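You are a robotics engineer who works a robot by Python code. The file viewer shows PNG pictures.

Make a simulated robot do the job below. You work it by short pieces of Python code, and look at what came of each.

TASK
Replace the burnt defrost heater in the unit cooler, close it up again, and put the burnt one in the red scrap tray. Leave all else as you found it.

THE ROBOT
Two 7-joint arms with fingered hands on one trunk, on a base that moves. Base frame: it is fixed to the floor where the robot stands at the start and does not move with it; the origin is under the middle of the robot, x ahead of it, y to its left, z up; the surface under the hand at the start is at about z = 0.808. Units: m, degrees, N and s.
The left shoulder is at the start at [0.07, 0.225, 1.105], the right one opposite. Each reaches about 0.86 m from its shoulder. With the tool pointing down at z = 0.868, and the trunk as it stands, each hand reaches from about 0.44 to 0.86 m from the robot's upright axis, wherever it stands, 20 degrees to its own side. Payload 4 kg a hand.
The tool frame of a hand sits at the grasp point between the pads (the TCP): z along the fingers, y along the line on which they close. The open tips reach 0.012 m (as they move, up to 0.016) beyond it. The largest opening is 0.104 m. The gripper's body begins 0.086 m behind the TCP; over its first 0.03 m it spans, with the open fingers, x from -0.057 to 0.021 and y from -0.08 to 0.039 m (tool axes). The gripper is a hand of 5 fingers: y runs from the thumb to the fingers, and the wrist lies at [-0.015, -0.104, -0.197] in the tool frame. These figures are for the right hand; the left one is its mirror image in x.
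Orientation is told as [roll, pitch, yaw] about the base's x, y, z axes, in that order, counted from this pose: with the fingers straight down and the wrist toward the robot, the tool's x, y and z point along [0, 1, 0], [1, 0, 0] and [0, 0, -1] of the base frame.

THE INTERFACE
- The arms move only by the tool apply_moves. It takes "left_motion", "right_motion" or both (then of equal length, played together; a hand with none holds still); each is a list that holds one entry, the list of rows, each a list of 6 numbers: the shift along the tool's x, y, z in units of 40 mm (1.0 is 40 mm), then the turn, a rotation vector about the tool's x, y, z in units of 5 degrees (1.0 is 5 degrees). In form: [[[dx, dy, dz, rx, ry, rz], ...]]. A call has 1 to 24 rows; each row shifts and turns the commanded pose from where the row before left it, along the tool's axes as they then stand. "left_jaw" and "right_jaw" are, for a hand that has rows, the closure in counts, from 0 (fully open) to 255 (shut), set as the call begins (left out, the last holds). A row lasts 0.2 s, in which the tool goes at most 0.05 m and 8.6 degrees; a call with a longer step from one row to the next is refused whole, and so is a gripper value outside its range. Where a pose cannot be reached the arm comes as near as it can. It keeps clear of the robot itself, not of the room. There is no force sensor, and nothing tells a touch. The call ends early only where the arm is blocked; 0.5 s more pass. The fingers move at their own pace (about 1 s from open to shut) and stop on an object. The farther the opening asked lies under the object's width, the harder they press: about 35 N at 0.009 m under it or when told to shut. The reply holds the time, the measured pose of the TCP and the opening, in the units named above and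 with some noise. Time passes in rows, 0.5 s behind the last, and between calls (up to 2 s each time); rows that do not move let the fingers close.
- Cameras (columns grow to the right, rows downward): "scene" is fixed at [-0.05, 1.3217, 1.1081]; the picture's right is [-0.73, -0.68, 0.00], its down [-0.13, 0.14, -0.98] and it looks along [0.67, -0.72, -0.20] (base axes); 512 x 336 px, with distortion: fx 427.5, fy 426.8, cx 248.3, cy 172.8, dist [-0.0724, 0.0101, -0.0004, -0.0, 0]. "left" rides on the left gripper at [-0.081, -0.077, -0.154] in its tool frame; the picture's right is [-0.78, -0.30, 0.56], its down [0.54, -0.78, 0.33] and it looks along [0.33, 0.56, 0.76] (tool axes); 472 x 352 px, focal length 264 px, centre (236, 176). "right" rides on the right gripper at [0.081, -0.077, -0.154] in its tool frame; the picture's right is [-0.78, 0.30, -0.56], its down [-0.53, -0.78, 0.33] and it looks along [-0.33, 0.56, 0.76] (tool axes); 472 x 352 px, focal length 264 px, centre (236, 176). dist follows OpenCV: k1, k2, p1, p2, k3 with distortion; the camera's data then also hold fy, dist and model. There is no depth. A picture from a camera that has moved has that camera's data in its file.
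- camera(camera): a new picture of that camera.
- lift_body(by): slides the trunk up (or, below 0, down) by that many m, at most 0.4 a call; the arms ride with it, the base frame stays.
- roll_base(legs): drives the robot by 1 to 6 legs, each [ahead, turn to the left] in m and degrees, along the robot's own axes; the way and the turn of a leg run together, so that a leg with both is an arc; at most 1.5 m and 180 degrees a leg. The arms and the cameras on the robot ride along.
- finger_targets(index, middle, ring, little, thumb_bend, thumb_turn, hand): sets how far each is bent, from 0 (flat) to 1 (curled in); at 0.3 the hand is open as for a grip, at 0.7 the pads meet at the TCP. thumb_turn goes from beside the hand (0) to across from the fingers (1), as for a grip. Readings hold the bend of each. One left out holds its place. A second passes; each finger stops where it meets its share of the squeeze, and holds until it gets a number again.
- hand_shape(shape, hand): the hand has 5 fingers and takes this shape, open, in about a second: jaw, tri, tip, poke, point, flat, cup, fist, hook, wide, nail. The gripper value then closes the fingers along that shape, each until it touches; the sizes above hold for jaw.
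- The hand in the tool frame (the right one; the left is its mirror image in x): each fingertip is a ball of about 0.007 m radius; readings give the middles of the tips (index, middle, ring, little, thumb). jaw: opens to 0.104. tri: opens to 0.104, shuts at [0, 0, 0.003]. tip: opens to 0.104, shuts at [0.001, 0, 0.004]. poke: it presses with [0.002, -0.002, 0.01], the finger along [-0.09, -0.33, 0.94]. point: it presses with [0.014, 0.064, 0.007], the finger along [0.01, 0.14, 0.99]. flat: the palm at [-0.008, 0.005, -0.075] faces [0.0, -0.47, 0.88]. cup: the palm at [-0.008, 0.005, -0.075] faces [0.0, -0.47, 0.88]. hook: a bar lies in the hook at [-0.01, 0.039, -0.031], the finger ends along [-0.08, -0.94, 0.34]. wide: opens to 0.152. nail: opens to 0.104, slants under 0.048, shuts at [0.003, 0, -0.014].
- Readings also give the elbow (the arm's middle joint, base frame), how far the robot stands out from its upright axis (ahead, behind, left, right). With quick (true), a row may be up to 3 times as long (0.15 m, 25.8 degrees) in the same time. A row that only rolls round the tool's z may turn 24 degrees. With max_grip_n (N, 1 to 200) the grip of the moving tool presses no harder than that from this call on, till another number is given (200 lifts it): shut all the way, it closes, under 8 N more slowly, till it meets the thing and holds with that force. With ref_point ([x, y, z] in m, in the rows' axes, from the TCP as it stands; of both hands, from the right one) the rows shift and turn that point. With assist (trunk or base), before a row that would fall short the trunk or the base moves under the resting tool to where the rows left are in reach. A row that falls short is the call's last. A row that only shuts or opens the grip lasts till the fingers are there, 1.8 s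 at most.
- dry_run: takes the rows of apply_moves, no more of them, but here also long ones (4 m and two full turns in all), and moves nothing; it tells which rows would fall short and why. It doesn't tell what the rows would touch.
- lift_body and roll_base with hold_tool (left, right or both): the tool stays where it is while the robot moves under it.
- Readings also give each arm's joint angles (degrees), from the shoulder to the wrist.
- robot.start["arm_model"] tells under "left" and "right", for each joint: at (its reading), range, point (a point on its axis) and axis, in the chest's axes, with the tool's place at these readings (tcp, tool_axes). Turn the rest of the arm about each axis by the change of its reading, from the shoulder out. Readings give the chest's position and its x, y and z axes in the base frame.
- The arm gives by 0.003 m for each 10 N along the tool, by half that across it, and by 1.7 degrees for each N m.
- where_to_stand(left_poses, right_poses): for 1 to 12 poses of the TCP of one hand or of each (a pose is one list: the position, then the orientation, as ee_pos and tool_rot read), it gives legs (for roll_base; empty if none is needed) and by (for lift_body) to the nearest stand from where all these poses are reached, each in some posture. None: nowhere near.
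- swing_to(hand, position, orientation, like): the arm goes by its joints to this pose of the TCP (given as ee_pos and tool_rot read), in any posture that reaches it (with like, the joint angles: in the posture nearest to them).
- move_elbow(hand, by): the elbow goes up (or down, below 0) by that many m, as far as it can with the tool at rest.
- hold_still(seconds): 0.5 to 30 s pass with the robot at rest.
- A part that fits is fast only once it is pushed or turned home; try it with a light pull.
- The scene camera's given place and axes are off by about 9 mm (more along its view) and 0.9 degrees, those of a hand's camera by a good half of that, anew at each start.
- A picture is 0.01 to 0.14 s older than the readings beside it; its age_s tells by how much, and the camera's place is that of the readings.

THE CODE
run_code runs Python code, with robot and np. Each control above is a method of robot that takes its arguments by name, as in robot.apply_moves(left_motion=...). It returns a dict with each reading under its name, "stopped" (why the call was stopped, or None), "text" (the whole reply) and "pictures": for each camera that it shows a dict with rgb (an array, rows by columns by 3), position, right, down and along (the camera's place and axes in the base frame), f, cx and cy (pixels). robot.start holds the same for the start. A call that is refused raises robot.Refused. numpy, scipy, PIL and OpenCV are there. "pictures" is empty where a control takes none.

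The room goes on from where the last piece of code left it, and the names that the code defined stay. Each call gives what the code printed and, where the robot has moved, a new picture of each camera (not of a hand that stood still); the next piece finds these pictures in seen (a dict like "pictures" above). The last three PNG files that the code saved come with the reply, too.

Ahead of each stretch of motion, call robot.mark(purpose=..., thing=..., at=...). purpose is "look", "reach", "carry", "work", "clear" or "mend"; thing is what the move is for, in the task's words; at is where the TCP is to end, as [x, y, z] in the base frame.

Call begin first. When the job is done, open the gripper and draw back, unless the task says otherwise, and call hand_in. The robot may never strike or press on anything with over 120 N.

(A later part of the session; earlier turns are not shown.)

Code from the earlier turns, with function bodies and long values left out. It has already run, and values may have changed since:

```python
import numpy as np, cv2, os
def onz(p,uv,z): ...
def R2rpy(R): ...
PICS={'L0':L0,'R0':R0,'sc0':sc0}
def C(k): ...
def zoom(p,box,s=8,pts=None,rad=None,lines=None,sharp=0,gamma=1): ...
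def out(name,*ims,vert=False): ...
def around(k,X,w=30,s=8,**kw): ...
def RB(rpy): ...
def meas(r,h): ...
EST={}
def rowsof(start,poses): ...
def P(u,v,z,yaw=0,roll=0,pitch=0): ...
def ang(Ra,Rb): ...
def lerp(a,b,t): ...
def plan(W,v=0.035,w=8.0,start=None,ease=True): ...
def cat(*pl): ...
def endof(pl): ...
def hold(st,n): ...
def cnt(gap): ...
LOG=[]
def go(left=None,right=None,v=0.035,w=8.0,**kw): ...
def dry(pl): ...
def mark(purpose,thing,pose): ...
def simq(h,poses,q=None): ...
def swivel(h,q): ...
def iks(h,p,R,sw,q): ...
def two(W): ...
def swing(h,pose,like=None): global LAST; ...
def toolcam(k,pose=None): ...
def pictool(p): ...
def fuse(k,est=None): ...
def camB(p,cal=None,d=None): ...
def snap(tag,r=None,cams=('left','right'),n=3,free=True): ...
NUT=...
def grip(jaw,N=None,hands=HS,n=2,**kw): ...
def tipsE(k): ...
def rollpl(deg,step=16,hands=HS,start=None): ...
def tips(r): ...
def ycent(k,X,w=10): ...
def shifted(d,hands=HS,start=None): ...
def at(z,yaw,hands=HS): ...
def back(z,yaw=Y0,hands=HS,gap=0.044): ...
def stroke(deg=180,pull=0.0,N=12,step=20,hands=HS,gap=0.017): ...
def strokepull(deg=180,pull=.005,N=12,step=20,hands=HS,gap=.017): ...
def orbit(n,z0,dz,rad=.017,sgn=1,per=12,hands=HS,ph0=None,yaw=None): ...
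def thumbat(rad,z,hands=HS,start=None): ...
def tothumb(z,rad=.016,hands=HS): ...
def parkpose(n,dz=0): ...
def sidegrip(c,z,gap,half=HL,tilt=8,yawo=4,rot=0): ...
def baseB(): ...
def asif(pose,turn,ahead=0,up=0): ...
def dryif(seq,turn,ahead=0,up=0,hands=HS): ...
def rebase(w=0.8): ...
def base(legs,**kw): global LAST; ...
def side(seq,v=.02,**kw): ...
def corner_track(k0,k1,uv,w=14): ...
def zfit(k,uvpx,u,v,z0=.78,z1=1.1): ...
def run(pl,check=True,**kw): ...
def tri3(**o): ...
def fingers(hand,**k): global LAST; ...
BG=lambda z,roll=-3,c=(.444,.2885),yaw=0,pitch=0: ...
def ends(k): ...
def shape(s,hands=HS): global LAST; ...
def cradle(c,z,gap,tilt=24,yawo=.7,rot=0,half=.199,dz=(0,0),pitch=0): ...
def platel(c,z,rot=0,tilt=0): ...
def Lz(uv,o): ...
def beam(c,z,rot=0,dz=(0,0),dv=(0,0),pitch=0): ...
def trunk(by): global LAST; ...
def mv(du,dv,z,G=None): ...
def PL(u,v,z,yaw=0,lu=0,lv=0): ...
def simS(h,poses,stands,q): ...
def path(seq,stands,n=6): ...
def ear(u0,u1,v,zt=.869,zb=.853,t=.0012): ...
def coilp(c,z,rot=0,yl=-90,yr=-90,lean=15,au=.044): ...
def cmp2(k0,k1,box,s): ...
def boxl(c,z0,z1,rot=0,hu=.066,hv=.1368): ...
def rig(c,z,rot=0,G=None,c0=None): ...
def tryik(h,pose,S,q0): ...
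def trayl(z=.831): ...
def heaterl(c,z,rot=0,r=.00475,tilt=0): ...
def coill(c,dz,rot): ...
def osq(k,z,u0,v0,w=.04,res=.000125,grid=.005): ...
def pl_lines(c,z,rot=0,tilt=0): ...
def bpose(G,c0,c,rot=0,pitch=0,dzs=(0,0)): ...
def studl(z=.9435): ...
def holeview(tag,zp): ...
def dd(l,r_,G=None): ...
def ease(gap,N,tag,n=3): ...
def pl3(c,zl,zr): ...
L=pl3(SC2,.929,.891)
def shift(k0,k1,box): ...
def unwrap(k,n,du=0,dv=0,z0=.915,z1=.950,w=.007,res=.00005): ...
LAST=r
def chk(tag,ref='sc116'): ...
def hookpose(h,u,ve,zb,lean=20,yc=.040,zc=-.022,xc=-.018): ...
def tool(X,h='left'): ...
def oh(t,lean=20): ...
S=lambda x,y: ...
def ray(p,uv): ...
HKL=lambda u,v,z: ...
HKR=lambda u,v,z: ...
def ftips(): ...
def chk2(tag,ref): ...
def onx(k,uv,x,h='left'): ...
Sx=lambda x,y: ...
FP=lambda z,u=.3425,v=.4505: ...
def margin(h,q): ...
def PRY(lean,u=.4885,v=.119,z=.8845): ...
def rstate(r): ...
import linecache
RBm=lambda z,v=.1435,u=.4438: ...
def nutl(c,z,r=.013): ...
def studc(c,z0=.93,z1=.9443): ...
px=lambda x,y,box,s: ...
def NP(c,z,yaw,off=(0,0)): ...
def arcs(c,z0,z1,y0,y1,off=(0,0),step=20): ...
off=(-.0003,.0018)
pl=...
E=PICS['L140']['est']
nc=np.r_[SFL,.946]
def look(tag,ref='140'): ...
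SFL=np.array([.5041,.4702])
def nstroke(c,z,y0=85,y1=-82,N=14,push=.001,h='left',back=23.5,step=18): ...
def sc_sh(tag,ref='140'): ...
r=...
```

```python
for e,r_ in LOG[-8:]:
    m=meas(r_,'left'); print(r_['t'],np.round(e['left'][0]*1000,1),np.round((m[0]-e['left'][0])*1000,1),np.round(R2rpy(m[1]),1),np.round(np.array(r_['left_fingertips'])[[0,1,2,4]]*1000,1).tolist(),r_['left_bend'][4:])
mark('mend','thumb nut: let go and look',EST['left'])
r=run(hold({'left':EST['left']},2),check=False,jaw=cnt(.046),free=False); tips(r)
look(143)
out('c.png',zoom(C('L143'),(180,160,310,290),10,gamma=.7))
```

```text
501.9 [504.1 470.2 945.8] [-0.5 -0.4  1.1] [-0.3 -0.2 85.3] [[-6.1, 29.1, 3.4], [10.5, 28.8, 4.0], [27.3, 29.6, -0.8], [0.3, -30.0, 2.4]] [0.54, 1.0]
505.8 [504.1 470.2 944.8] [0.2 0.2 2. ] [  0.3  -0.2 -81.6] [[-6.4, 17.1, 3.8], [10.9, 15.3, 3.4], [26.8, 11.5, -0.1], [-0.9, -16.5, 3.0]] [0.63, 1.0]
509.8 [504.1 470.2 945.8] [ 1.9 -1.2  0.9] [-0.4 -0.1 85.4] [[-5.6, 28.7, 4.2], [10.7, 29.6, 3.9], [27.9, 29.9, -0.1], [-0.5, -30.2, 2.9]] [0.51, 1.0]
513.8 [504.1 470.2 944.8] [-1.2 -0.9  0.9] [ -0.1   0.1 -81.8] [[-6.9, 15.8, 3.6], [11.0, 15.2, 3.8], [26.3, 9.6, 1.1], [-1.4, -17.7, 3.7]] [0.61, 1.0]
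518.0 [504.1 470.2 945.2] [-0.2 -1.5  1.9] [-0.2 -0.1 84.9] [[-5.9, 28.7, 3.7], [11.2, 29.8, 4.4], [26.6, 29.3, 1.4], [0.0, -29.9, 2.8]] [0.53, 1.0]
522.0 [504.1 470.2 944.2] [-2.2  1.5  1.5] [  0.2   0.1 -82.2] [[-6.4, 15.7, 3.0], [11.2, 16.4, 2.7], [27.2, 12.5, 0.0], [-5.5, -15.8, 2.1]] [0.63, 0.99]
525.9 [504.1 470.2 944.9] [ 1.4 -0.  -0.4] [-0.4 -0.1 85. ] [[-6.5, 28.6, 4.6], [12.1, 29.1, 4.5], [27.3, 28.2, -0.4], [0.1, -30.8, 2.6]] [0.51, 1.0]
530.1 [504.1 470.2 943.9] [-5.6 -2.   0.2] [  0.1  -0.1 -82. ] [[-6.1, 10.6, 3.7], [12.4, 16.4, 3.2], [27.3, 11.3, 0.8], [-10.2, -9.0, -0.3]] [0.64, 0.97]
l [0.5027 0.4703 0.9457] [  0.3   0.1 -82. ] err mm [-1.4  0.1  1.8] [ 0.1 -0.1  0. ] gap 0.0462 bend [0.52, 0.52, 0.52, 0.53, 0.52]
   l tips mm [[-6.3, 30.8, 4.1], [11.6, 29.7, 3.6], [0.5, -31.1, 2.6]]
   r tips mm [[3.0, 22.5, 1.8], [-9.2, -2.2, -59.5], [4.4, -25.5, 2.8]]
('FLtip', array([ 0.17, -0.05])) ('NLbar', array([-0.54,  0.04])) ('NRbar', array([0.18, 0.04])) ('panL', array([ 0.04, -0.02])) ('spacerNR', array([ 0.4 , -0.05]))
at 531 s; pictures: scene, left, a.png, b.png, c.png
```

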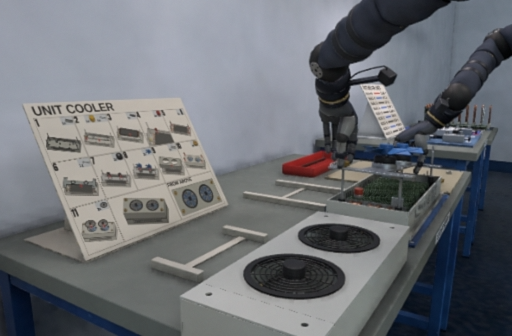

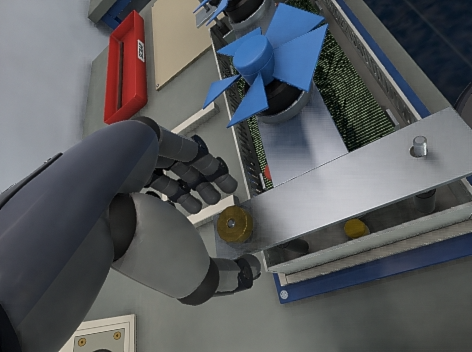

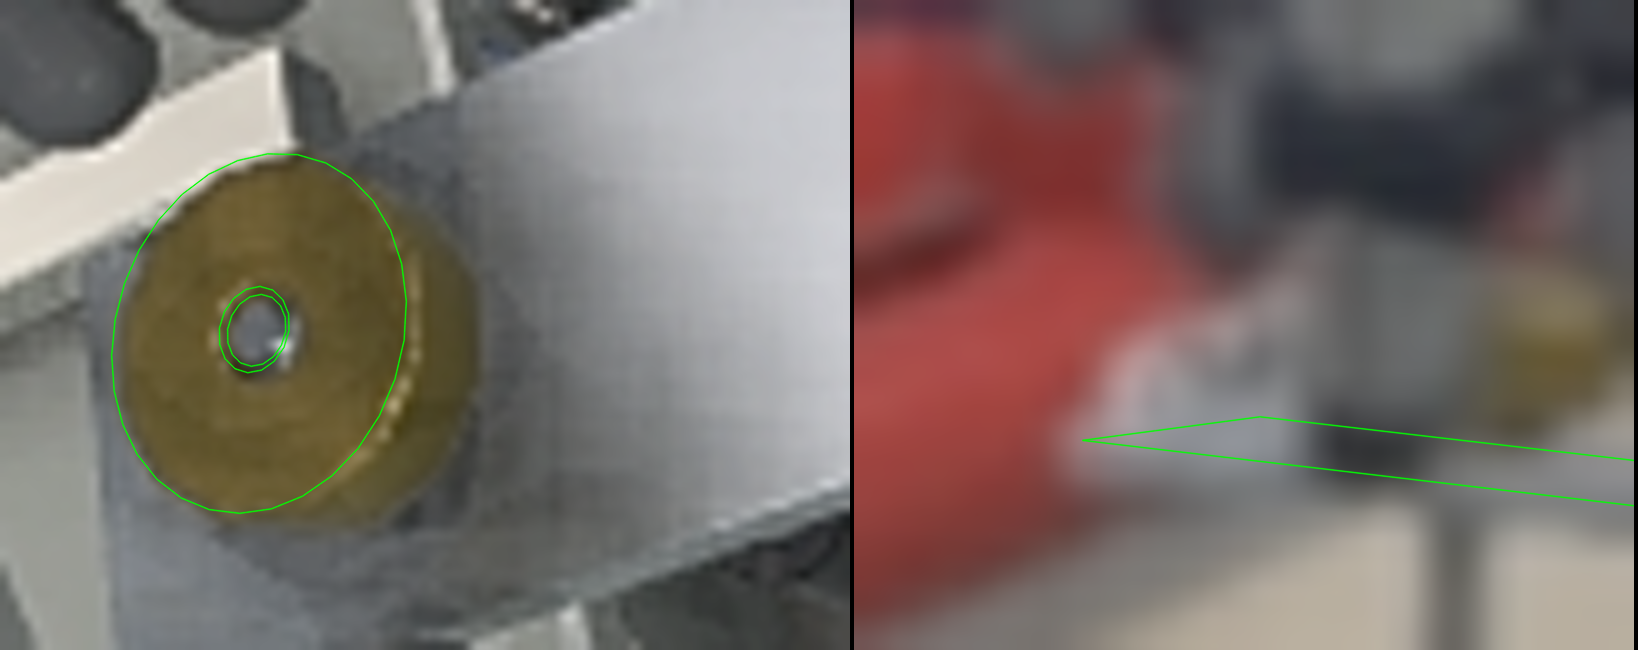

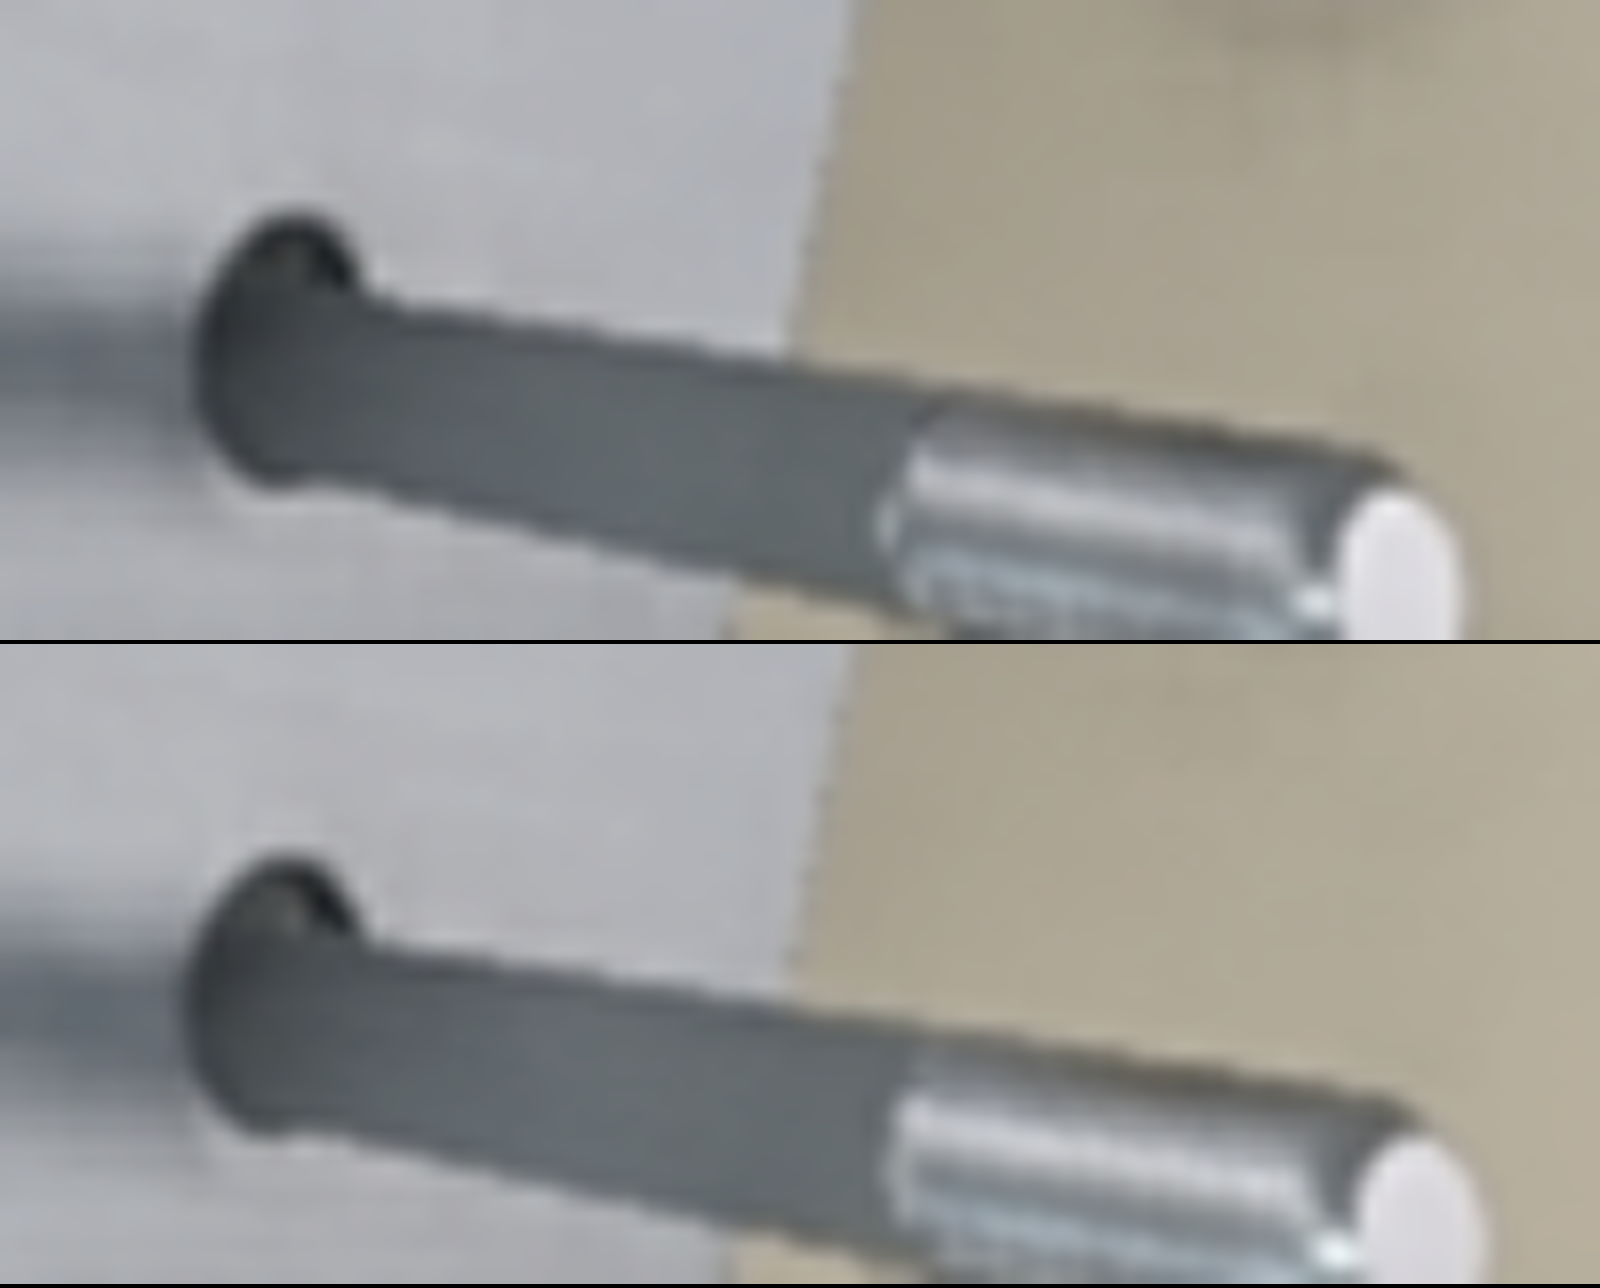

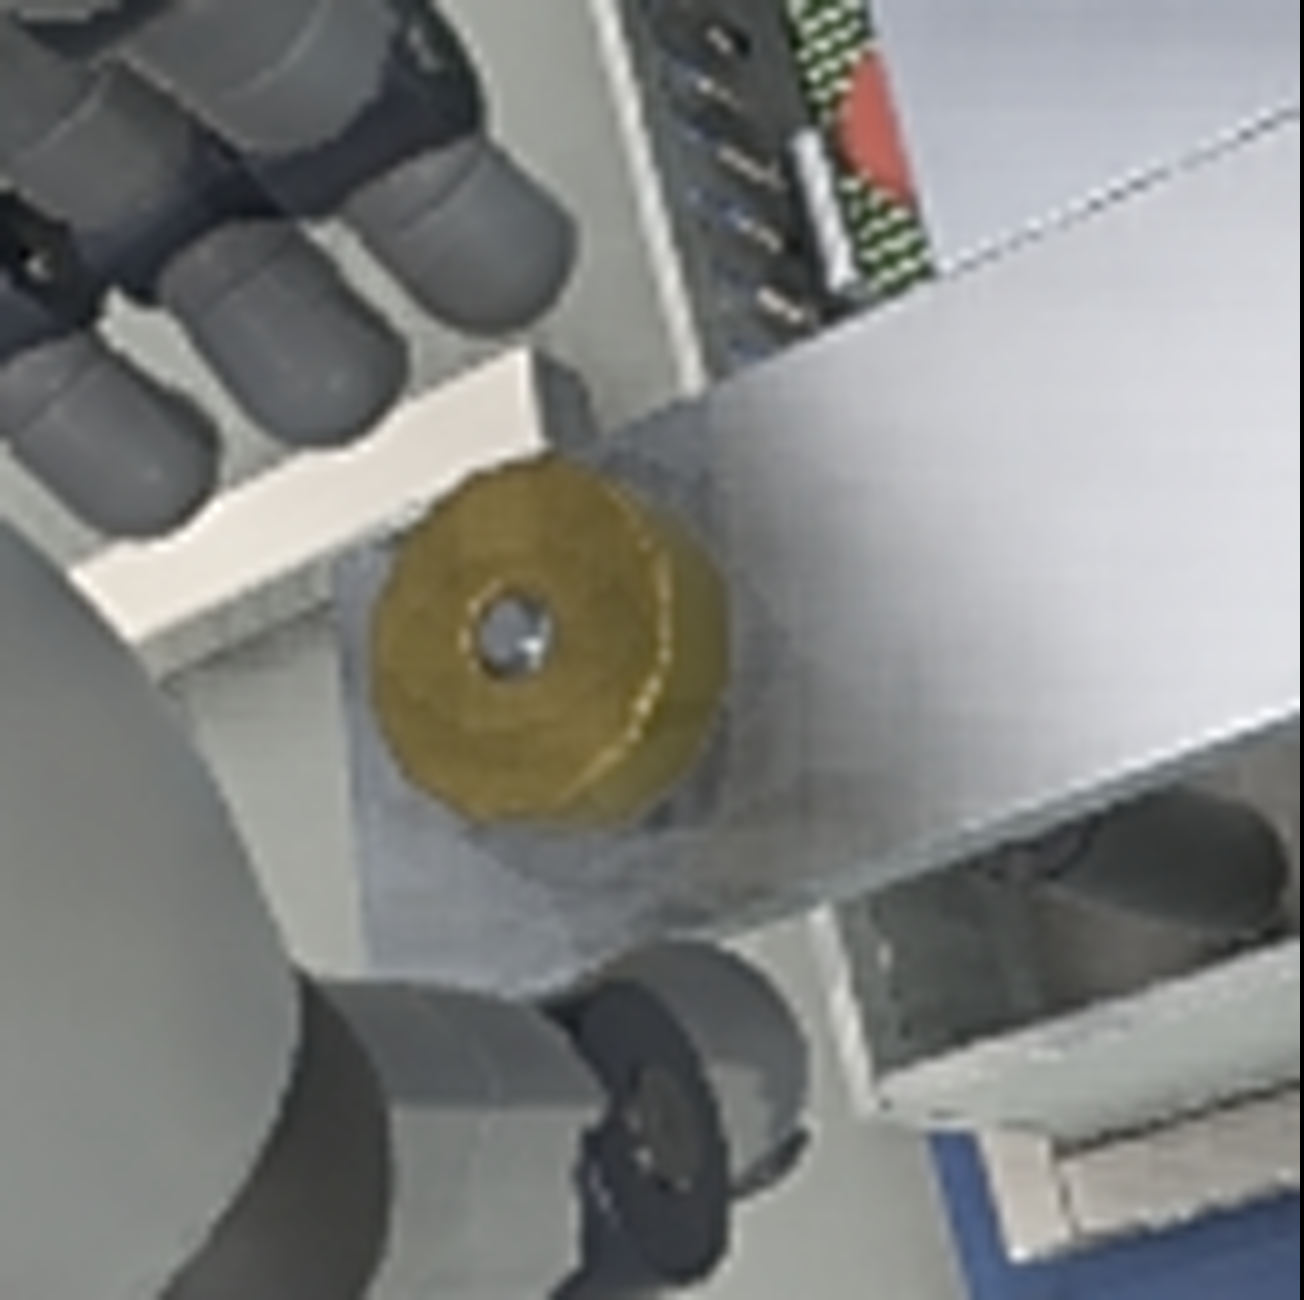

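```python
print(onz(C('L143'),px(513,633,(180,160),10),.9443), PICS['L143']['est'][0], EST['left'][0])
EST['left']=lerp(EST['left'],PICS['L143']['est'],.8)
SFL=np.array([.5039,.4703]); off=(-.003,0.0)
mark('mend','thumb nut: screw it down on the high corner of the fan bridge',P(*SFL,.945,-30))
pl={'left':[NP(SFL,.9455,-82)]}; pl=cat(pl,rollpl(125,23.5,('left',),endof(pl))); pl=cat(pl,{'left':[NP(SFL,.9452,43,off)]})
r=run(pl,check=False,quiet=True)
def hard(y0,y1,N,z=.9448,pre=2,jaw=.0165):
    pl=cat(hold({'left':EST['left']},pre),{'left':arcs(SFL,z,z,y0,y1,off,step=8.4)}) if pre else {'left':arcs(SFL,z,z,y0,y1,off,step=8.4)}
    r=run(pl,check=False,jaw=cnt(jaw),max_grip_n=N,free=False); print(np.round(np.array(r['left_fingertips'])[[0,1,4]]*1000,1).tolist()); return r
r=run(hold({'left':EST['left']},2),check=False,jaw=cnt(.0165),max_grip_n=20,free=False); tips(r)
snap('144a',cams=('left',),n=5,free=False)
r=hard(43,3,20,pre=0)
look(144)
out('c.png',*[zoom(C(k),(205,190,265,250),15,gamma=.7) for k in ('L144a','L144')])
```

```text
[0.5036 0.4706 0.9443] [0.5031 0.4706 0.945 ] [0.5041 0.4702 0.9439]
l [0.501  0.4705 0.9444] [ 0.1  0.3 43. ] err mm [-1.  -1.6 -1. ] [-0.1  0.2 -0. ] gap 0.0181 bend [0.62, 0.66, 0.67, 0.67, 0.63]
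   l tips mm [[-6.0, 18.3, 3.4], [9.7, 14.2, 2.2], [-1.1, -15.8, 2.2]]
   r tips mm [[3.0, 22.5, 1.8], [-9.2, -2.2, -59.5], [4.4, -25.5, 2.8]]
l [0.5015 0.473  0.9448] [0.2 0.1 3.3] err mm [-2.3 -0.3 -0. ] [0.2 0.1 0.3] gap 0.0168 bend [0.62, 0.66, 0.67, 0.67, 0.63]
[[-6.1, 17.2, 3.9], [10.5, 13.5, 2.5], [-0.3, -16.1, 3.3]]
('FLtip', array([-1.14,  0.2 ])) ('NLbar', array([-0.39,  0.21])) ('NRbar', array([0.28, 0.01])) ('panL', array([ 0.22, -0.01])) ('spacerNR', array([0.44, 0.02]))
at 537 s; pictures: scene, left, a.png, b.png, c.png
```

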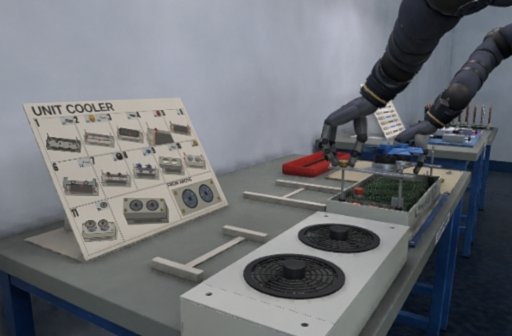

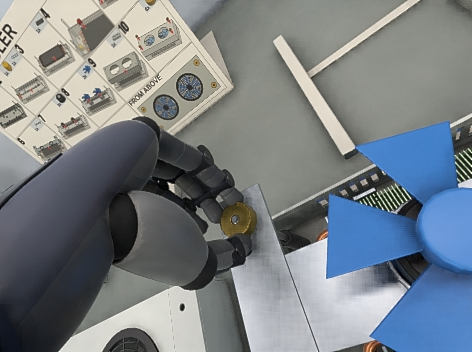

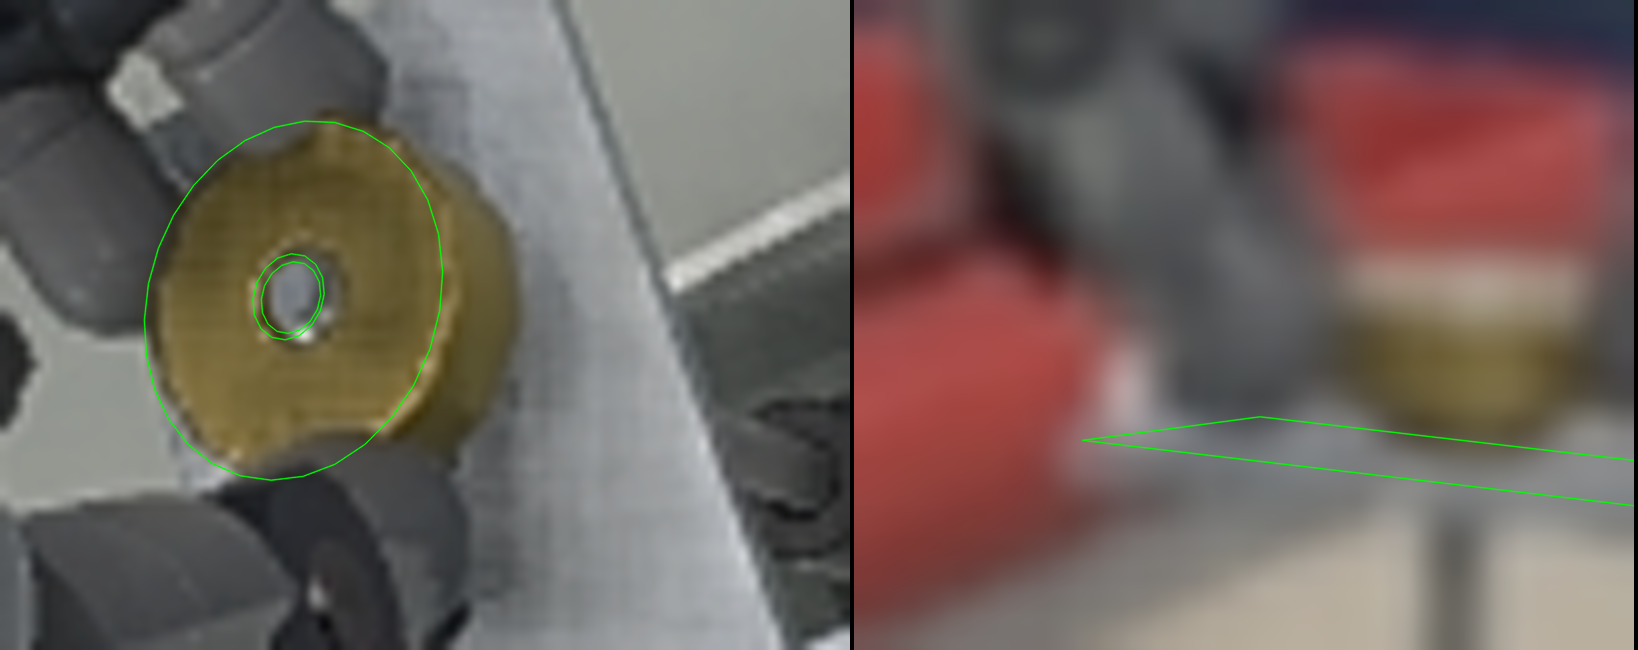

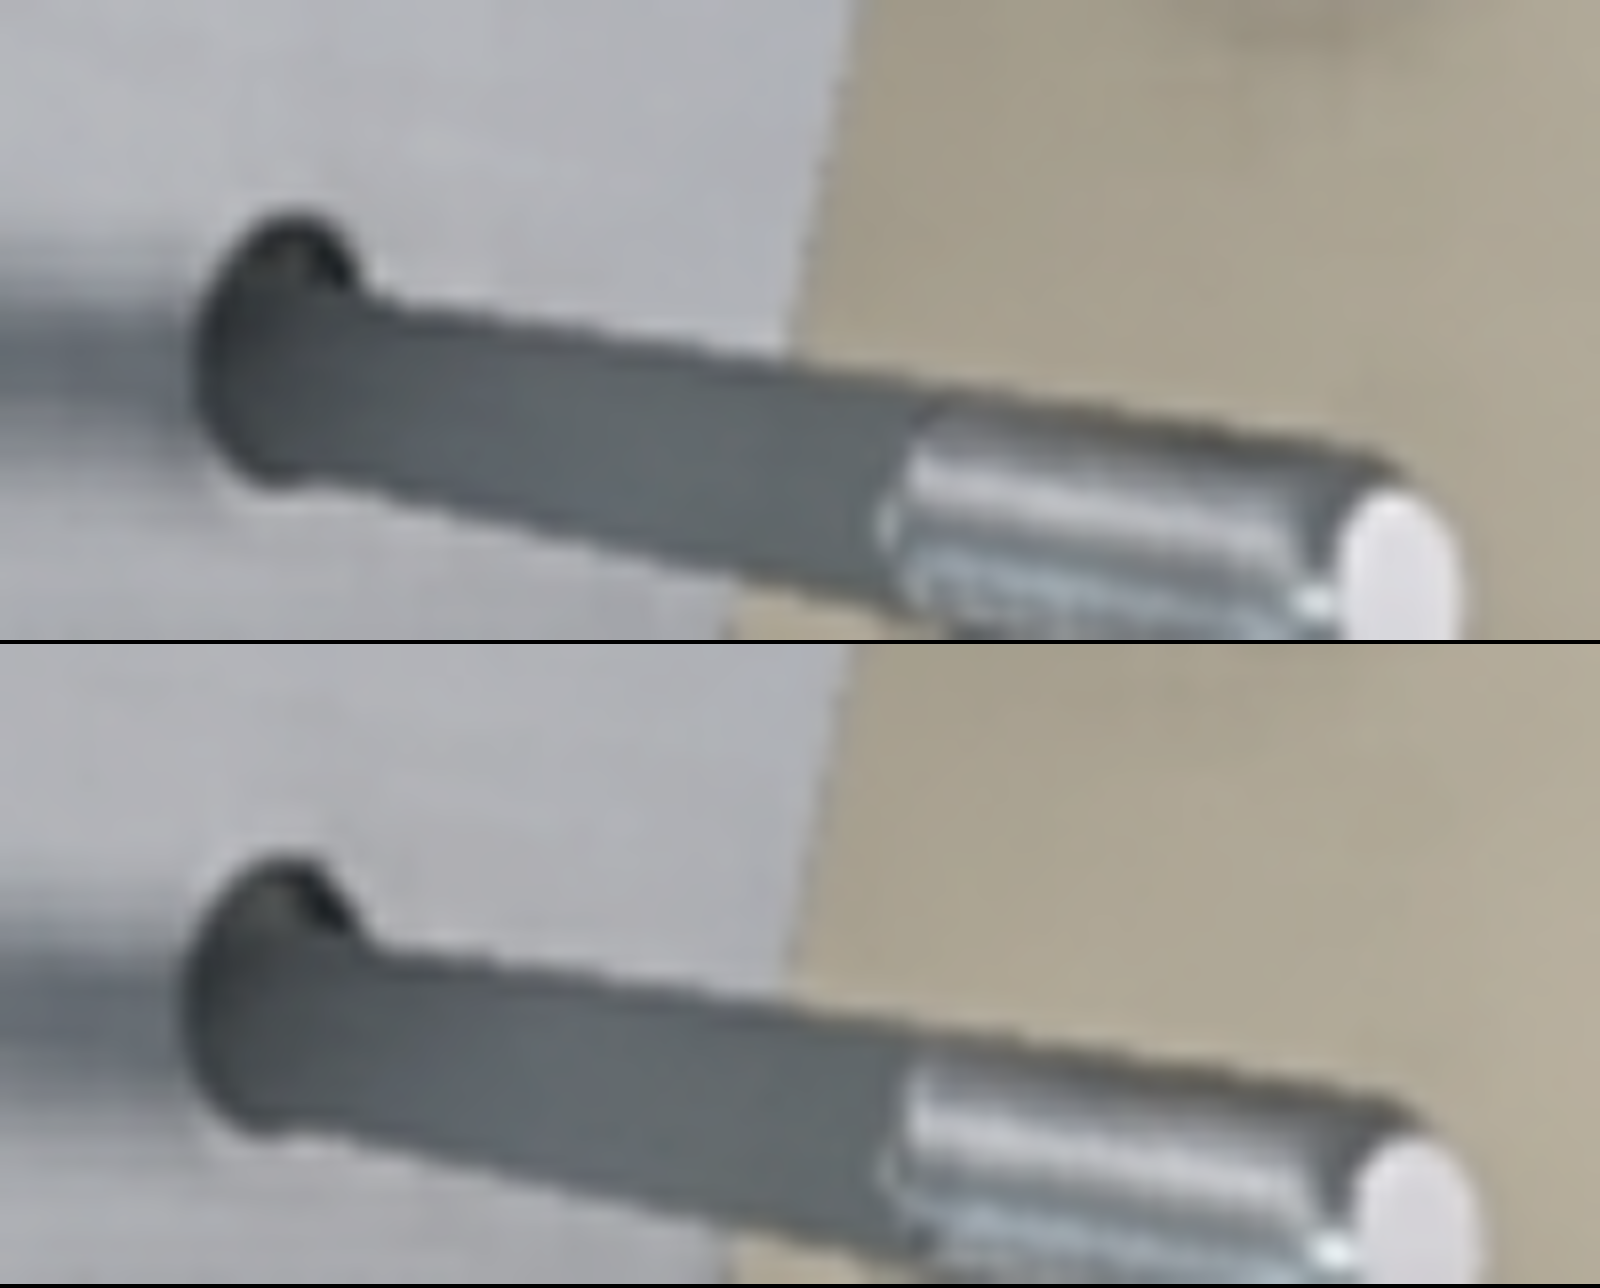

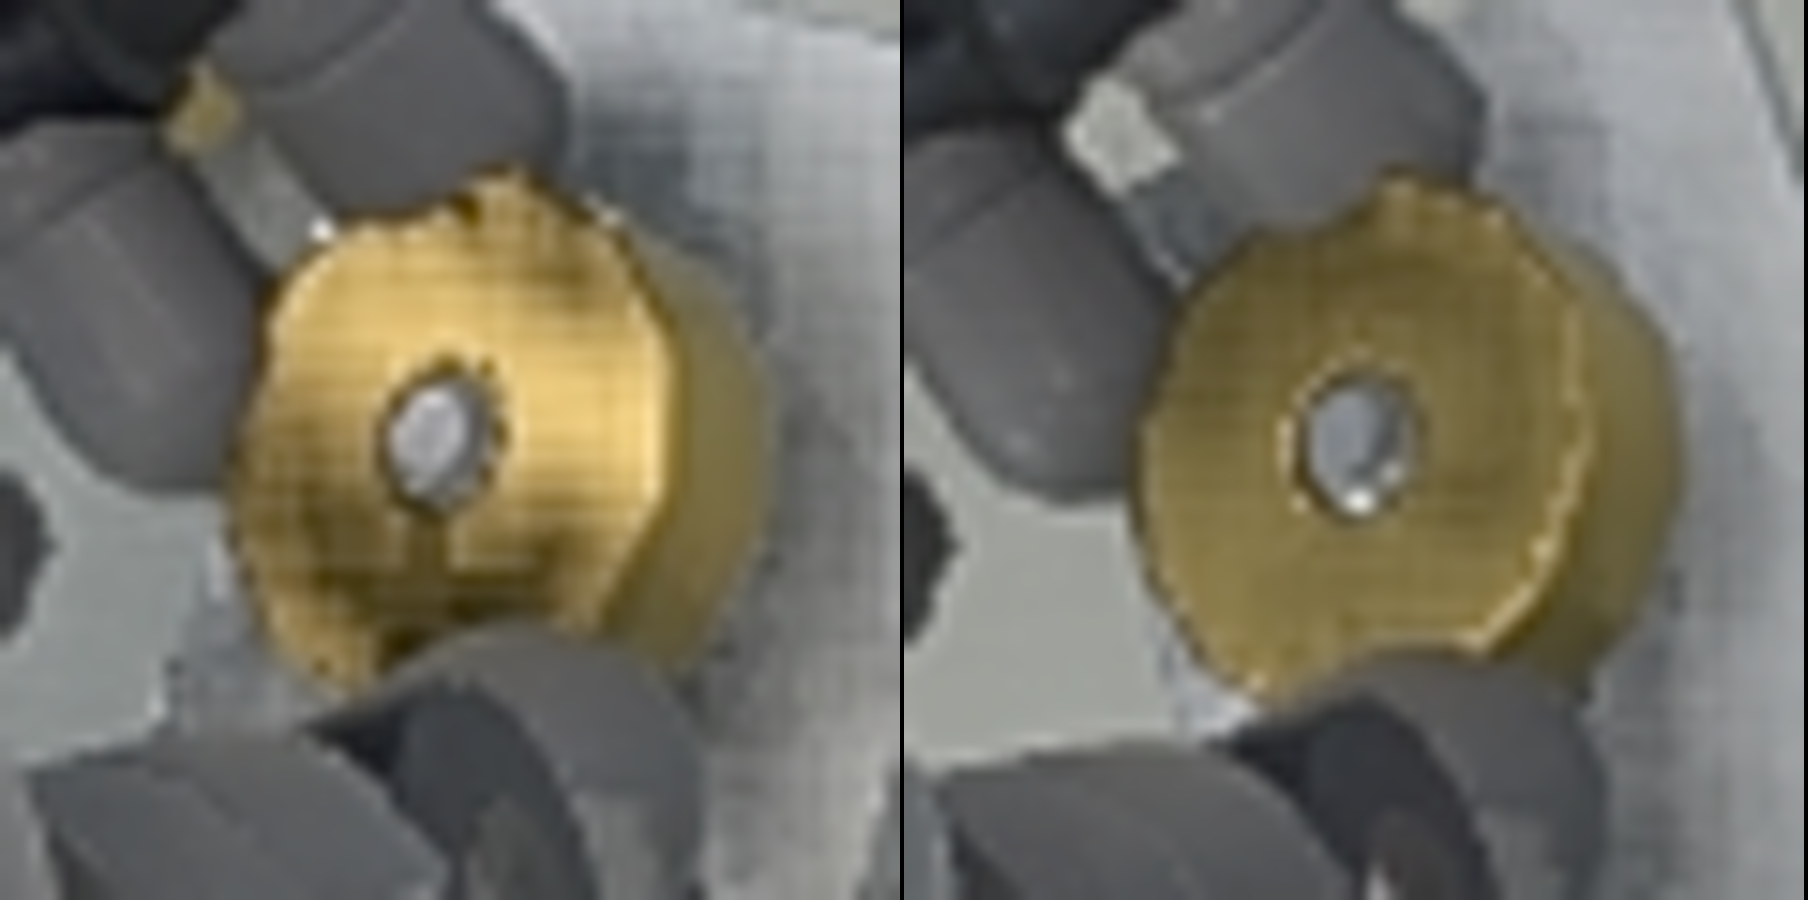

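```python
r=hard(3,-40,20,z=.9446,pre=0)
if r['left_fingertips'][4][0]>-.005: r=hard(-40,-82,20,z=.9445,pre=0)
look(145)
out('c.png',*[zoom(C(k),(205,190,265,250),15,gamma=.7) for k in ('L144','L145')])
```

```text
l [0.506  0.4728 0.9437] [  0.    0.  -39.9] err mm [ 0.2  0.2 -0.9] [0.  0.  0.1] gap 0.0172 bend [0.62, 0.64, 0.67, 0.68, 0.63]
[[-6.1, 17.2, 3.9], [10.7, 14.1, 2.5], [-0.6, -18.3, 3.7]]
l [0.5046 0.4708 0.9453] [ -0.3  -0.3 -82. ] err mm [-2.2  0.1  0.8] [-0.3  0.3 -0. ] gap 0.0172 bend [0.62, 0.65, 0.67, 0.68, 0.63]
[[-6.1, 17.2, 3.9], [11.7, 14.3, 3.3], [-4.3, -16.4, 2.8]]
('FLtip', array([ 0.09, -0.  ])) ('NLbar', array([-0.48, -0.01])) ('NRbar', array([0.2 , 0.05])) ('panL', array([ 0.04, -0.02])) ('spacerNR', array([ 0.4 , -0.02]))
at 541 s; pictures: scene, left, a.png, b.png, c.png
```

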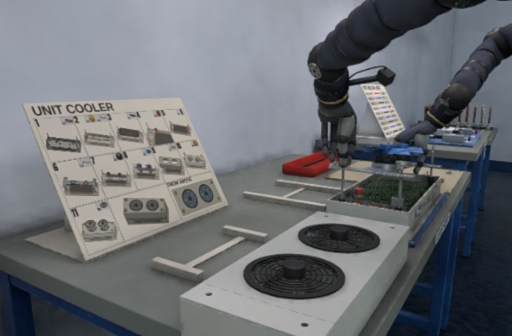

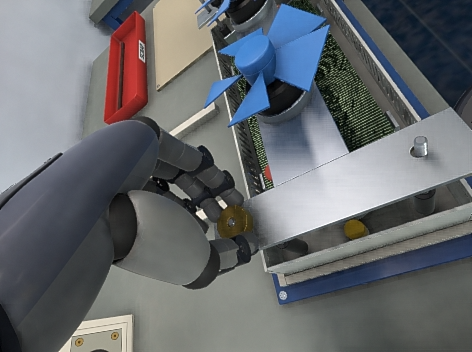

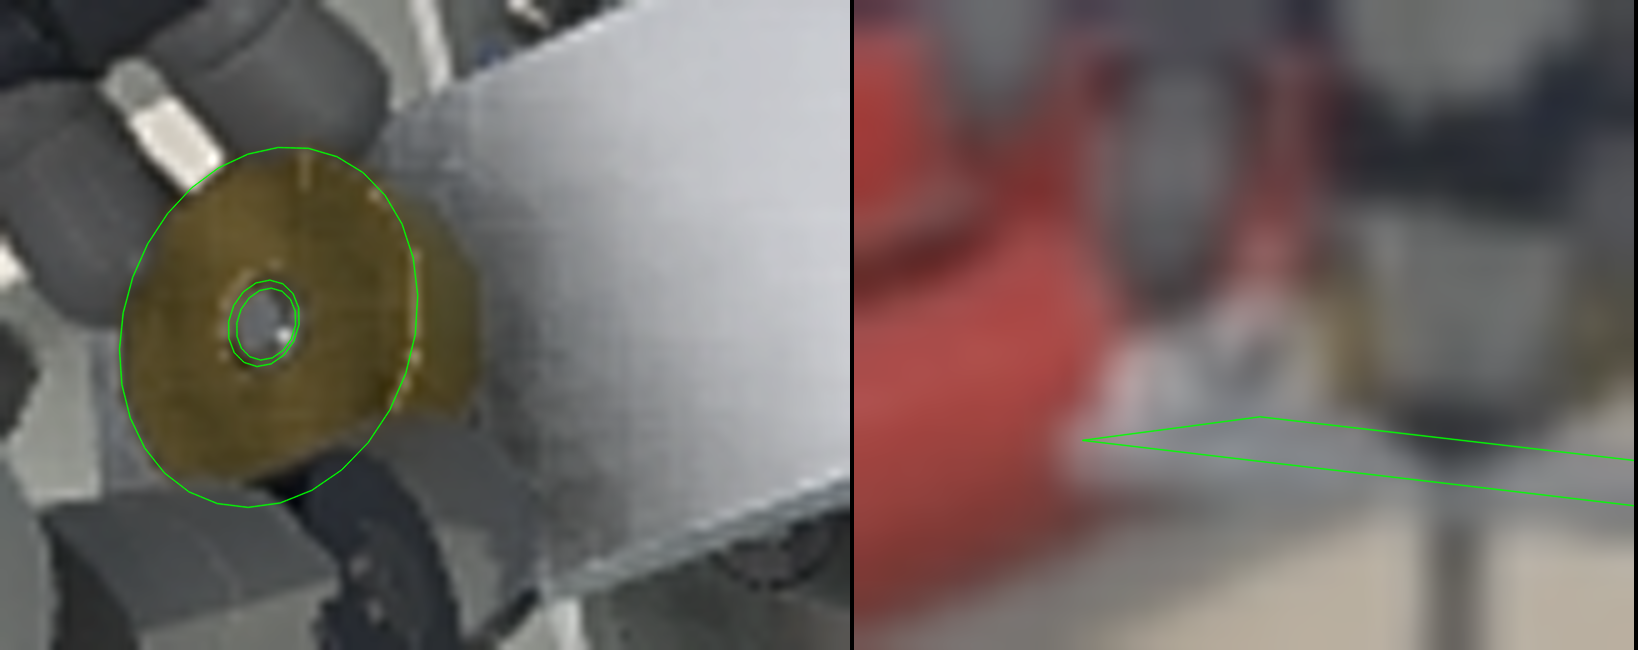

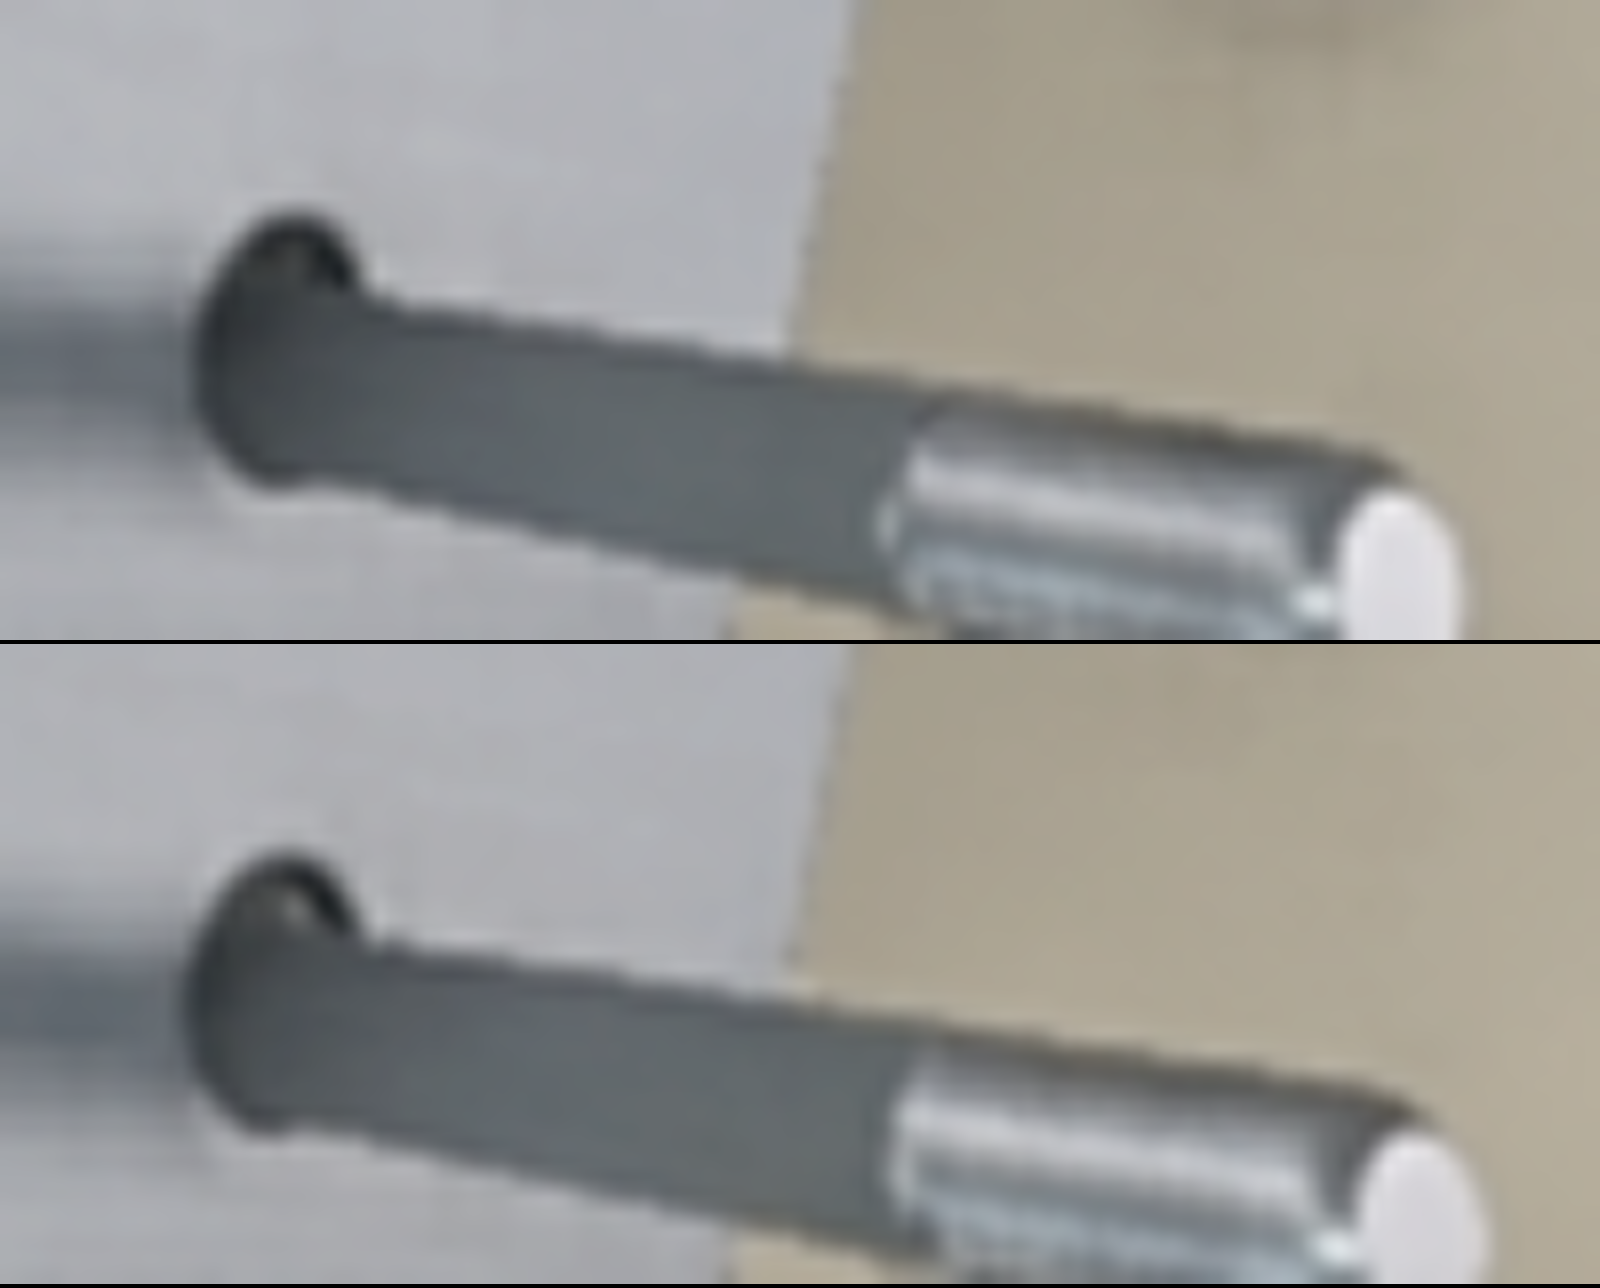

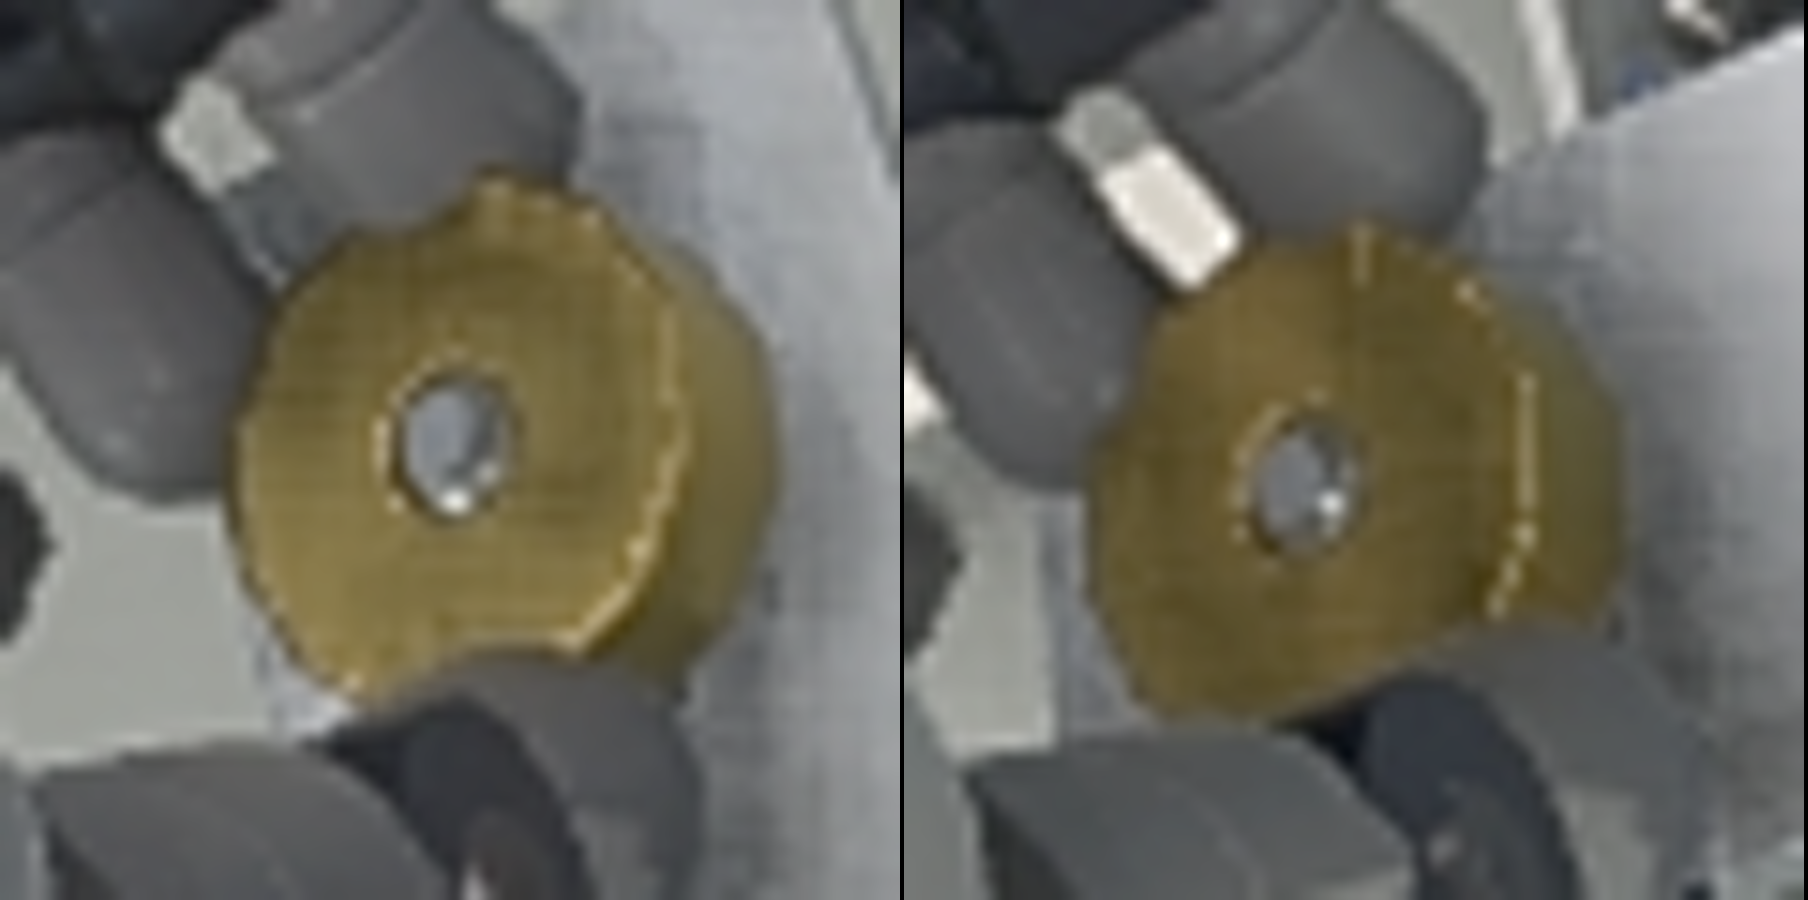

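```python
ims=[]
for k in ('L24','L25','Lo4','L26','L27','L140','L141','L143','L144a','L144','L145'):
    if k not in PICS: continue
    X=np.r_[NUT['FL'] if k in ('L24','L25','Lo4','L26','L27') else SFL,.9443]
    im=around(k,X,12,20,gamma=.7); cv2.putText(im,k+' %.4f'%PICS[k]['est'][0][2],(5,25),0,.8,(0,255,0),2); ims.append(im)
while len(ims)%4: ims.append(ims[0]*0)
out('a.png',*[np.hstack(ims[i:i+4]) for i in range(0,len(ims),4)],vert=True)
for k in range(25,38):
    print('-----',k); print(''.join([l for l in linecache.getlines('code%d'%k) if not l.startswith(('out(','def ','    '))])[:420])
```

```text
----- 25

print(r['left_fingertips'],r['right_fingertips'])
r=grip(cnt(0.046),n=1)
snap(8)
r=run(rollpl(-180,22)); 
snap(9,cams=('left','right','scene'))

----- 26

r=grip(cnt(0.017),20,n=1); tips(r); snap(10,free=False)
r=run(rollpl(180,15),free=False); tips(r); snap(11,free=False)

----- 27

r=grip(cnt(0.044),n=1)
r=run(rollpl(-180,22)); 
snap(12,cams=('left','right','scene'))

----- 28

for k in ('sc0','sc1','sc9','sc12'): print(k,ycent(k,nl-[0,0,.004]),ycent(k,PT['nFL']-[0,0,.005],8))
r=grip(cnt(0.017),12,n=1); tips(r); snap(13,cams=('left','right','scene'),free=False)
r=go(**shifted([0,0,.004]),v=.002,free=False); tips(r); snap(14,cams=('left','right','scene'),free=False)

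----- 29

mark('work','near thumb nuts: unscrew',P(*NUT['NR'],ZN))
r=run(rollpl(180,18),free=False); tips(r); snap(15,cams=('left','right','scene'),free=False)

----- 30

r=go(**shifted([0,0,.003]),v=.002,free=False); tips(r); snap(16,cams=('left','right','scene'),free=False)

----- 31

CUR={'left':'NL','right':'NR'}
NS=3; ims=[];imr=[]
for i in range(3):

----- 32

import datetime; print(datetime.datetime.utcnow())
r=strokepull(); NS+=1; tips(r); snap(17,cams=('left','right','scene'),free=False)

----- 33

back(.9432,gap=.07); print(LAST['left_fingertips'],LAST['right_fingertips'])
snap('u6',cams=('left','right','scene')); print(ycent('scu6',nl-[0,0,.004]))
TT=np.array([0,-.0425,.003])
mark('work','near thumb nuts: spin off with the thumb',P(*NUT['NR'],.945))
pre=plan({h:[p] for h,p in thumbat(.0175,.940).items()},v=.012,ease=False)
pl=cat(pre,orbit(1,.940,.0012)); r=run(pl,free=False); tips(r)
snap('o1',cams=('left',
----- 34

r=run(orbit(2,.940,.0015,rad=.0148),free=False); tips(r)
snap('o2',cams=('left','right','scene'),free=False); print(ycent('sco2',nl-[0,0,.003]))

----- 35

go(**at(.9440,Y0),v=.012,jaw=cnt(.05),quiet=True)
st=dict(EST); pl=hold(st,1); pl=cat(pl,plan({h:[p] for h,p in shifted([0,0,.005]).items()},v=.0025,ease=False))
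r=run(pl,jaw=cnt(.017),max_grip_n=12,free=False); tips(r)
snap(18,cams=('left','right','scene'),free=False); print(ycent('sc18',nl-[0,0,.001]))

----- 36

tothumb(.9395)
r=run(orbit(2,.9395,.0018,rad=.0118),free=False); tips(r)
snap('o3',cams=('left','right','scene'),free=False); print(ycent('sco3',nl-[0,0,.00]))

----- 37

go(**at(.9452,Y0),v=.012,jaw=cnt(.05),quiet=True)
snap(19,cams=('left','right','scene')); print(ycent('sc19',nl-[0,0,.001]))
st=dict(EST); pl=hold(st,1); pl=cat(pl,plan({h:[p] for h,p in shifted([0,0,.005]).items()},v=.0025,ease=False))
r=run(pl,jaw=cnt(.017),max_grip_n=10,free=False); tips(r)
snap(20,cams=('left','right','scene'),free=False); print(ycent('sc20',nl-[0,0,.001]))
at 541 s; pictures: a.png
```

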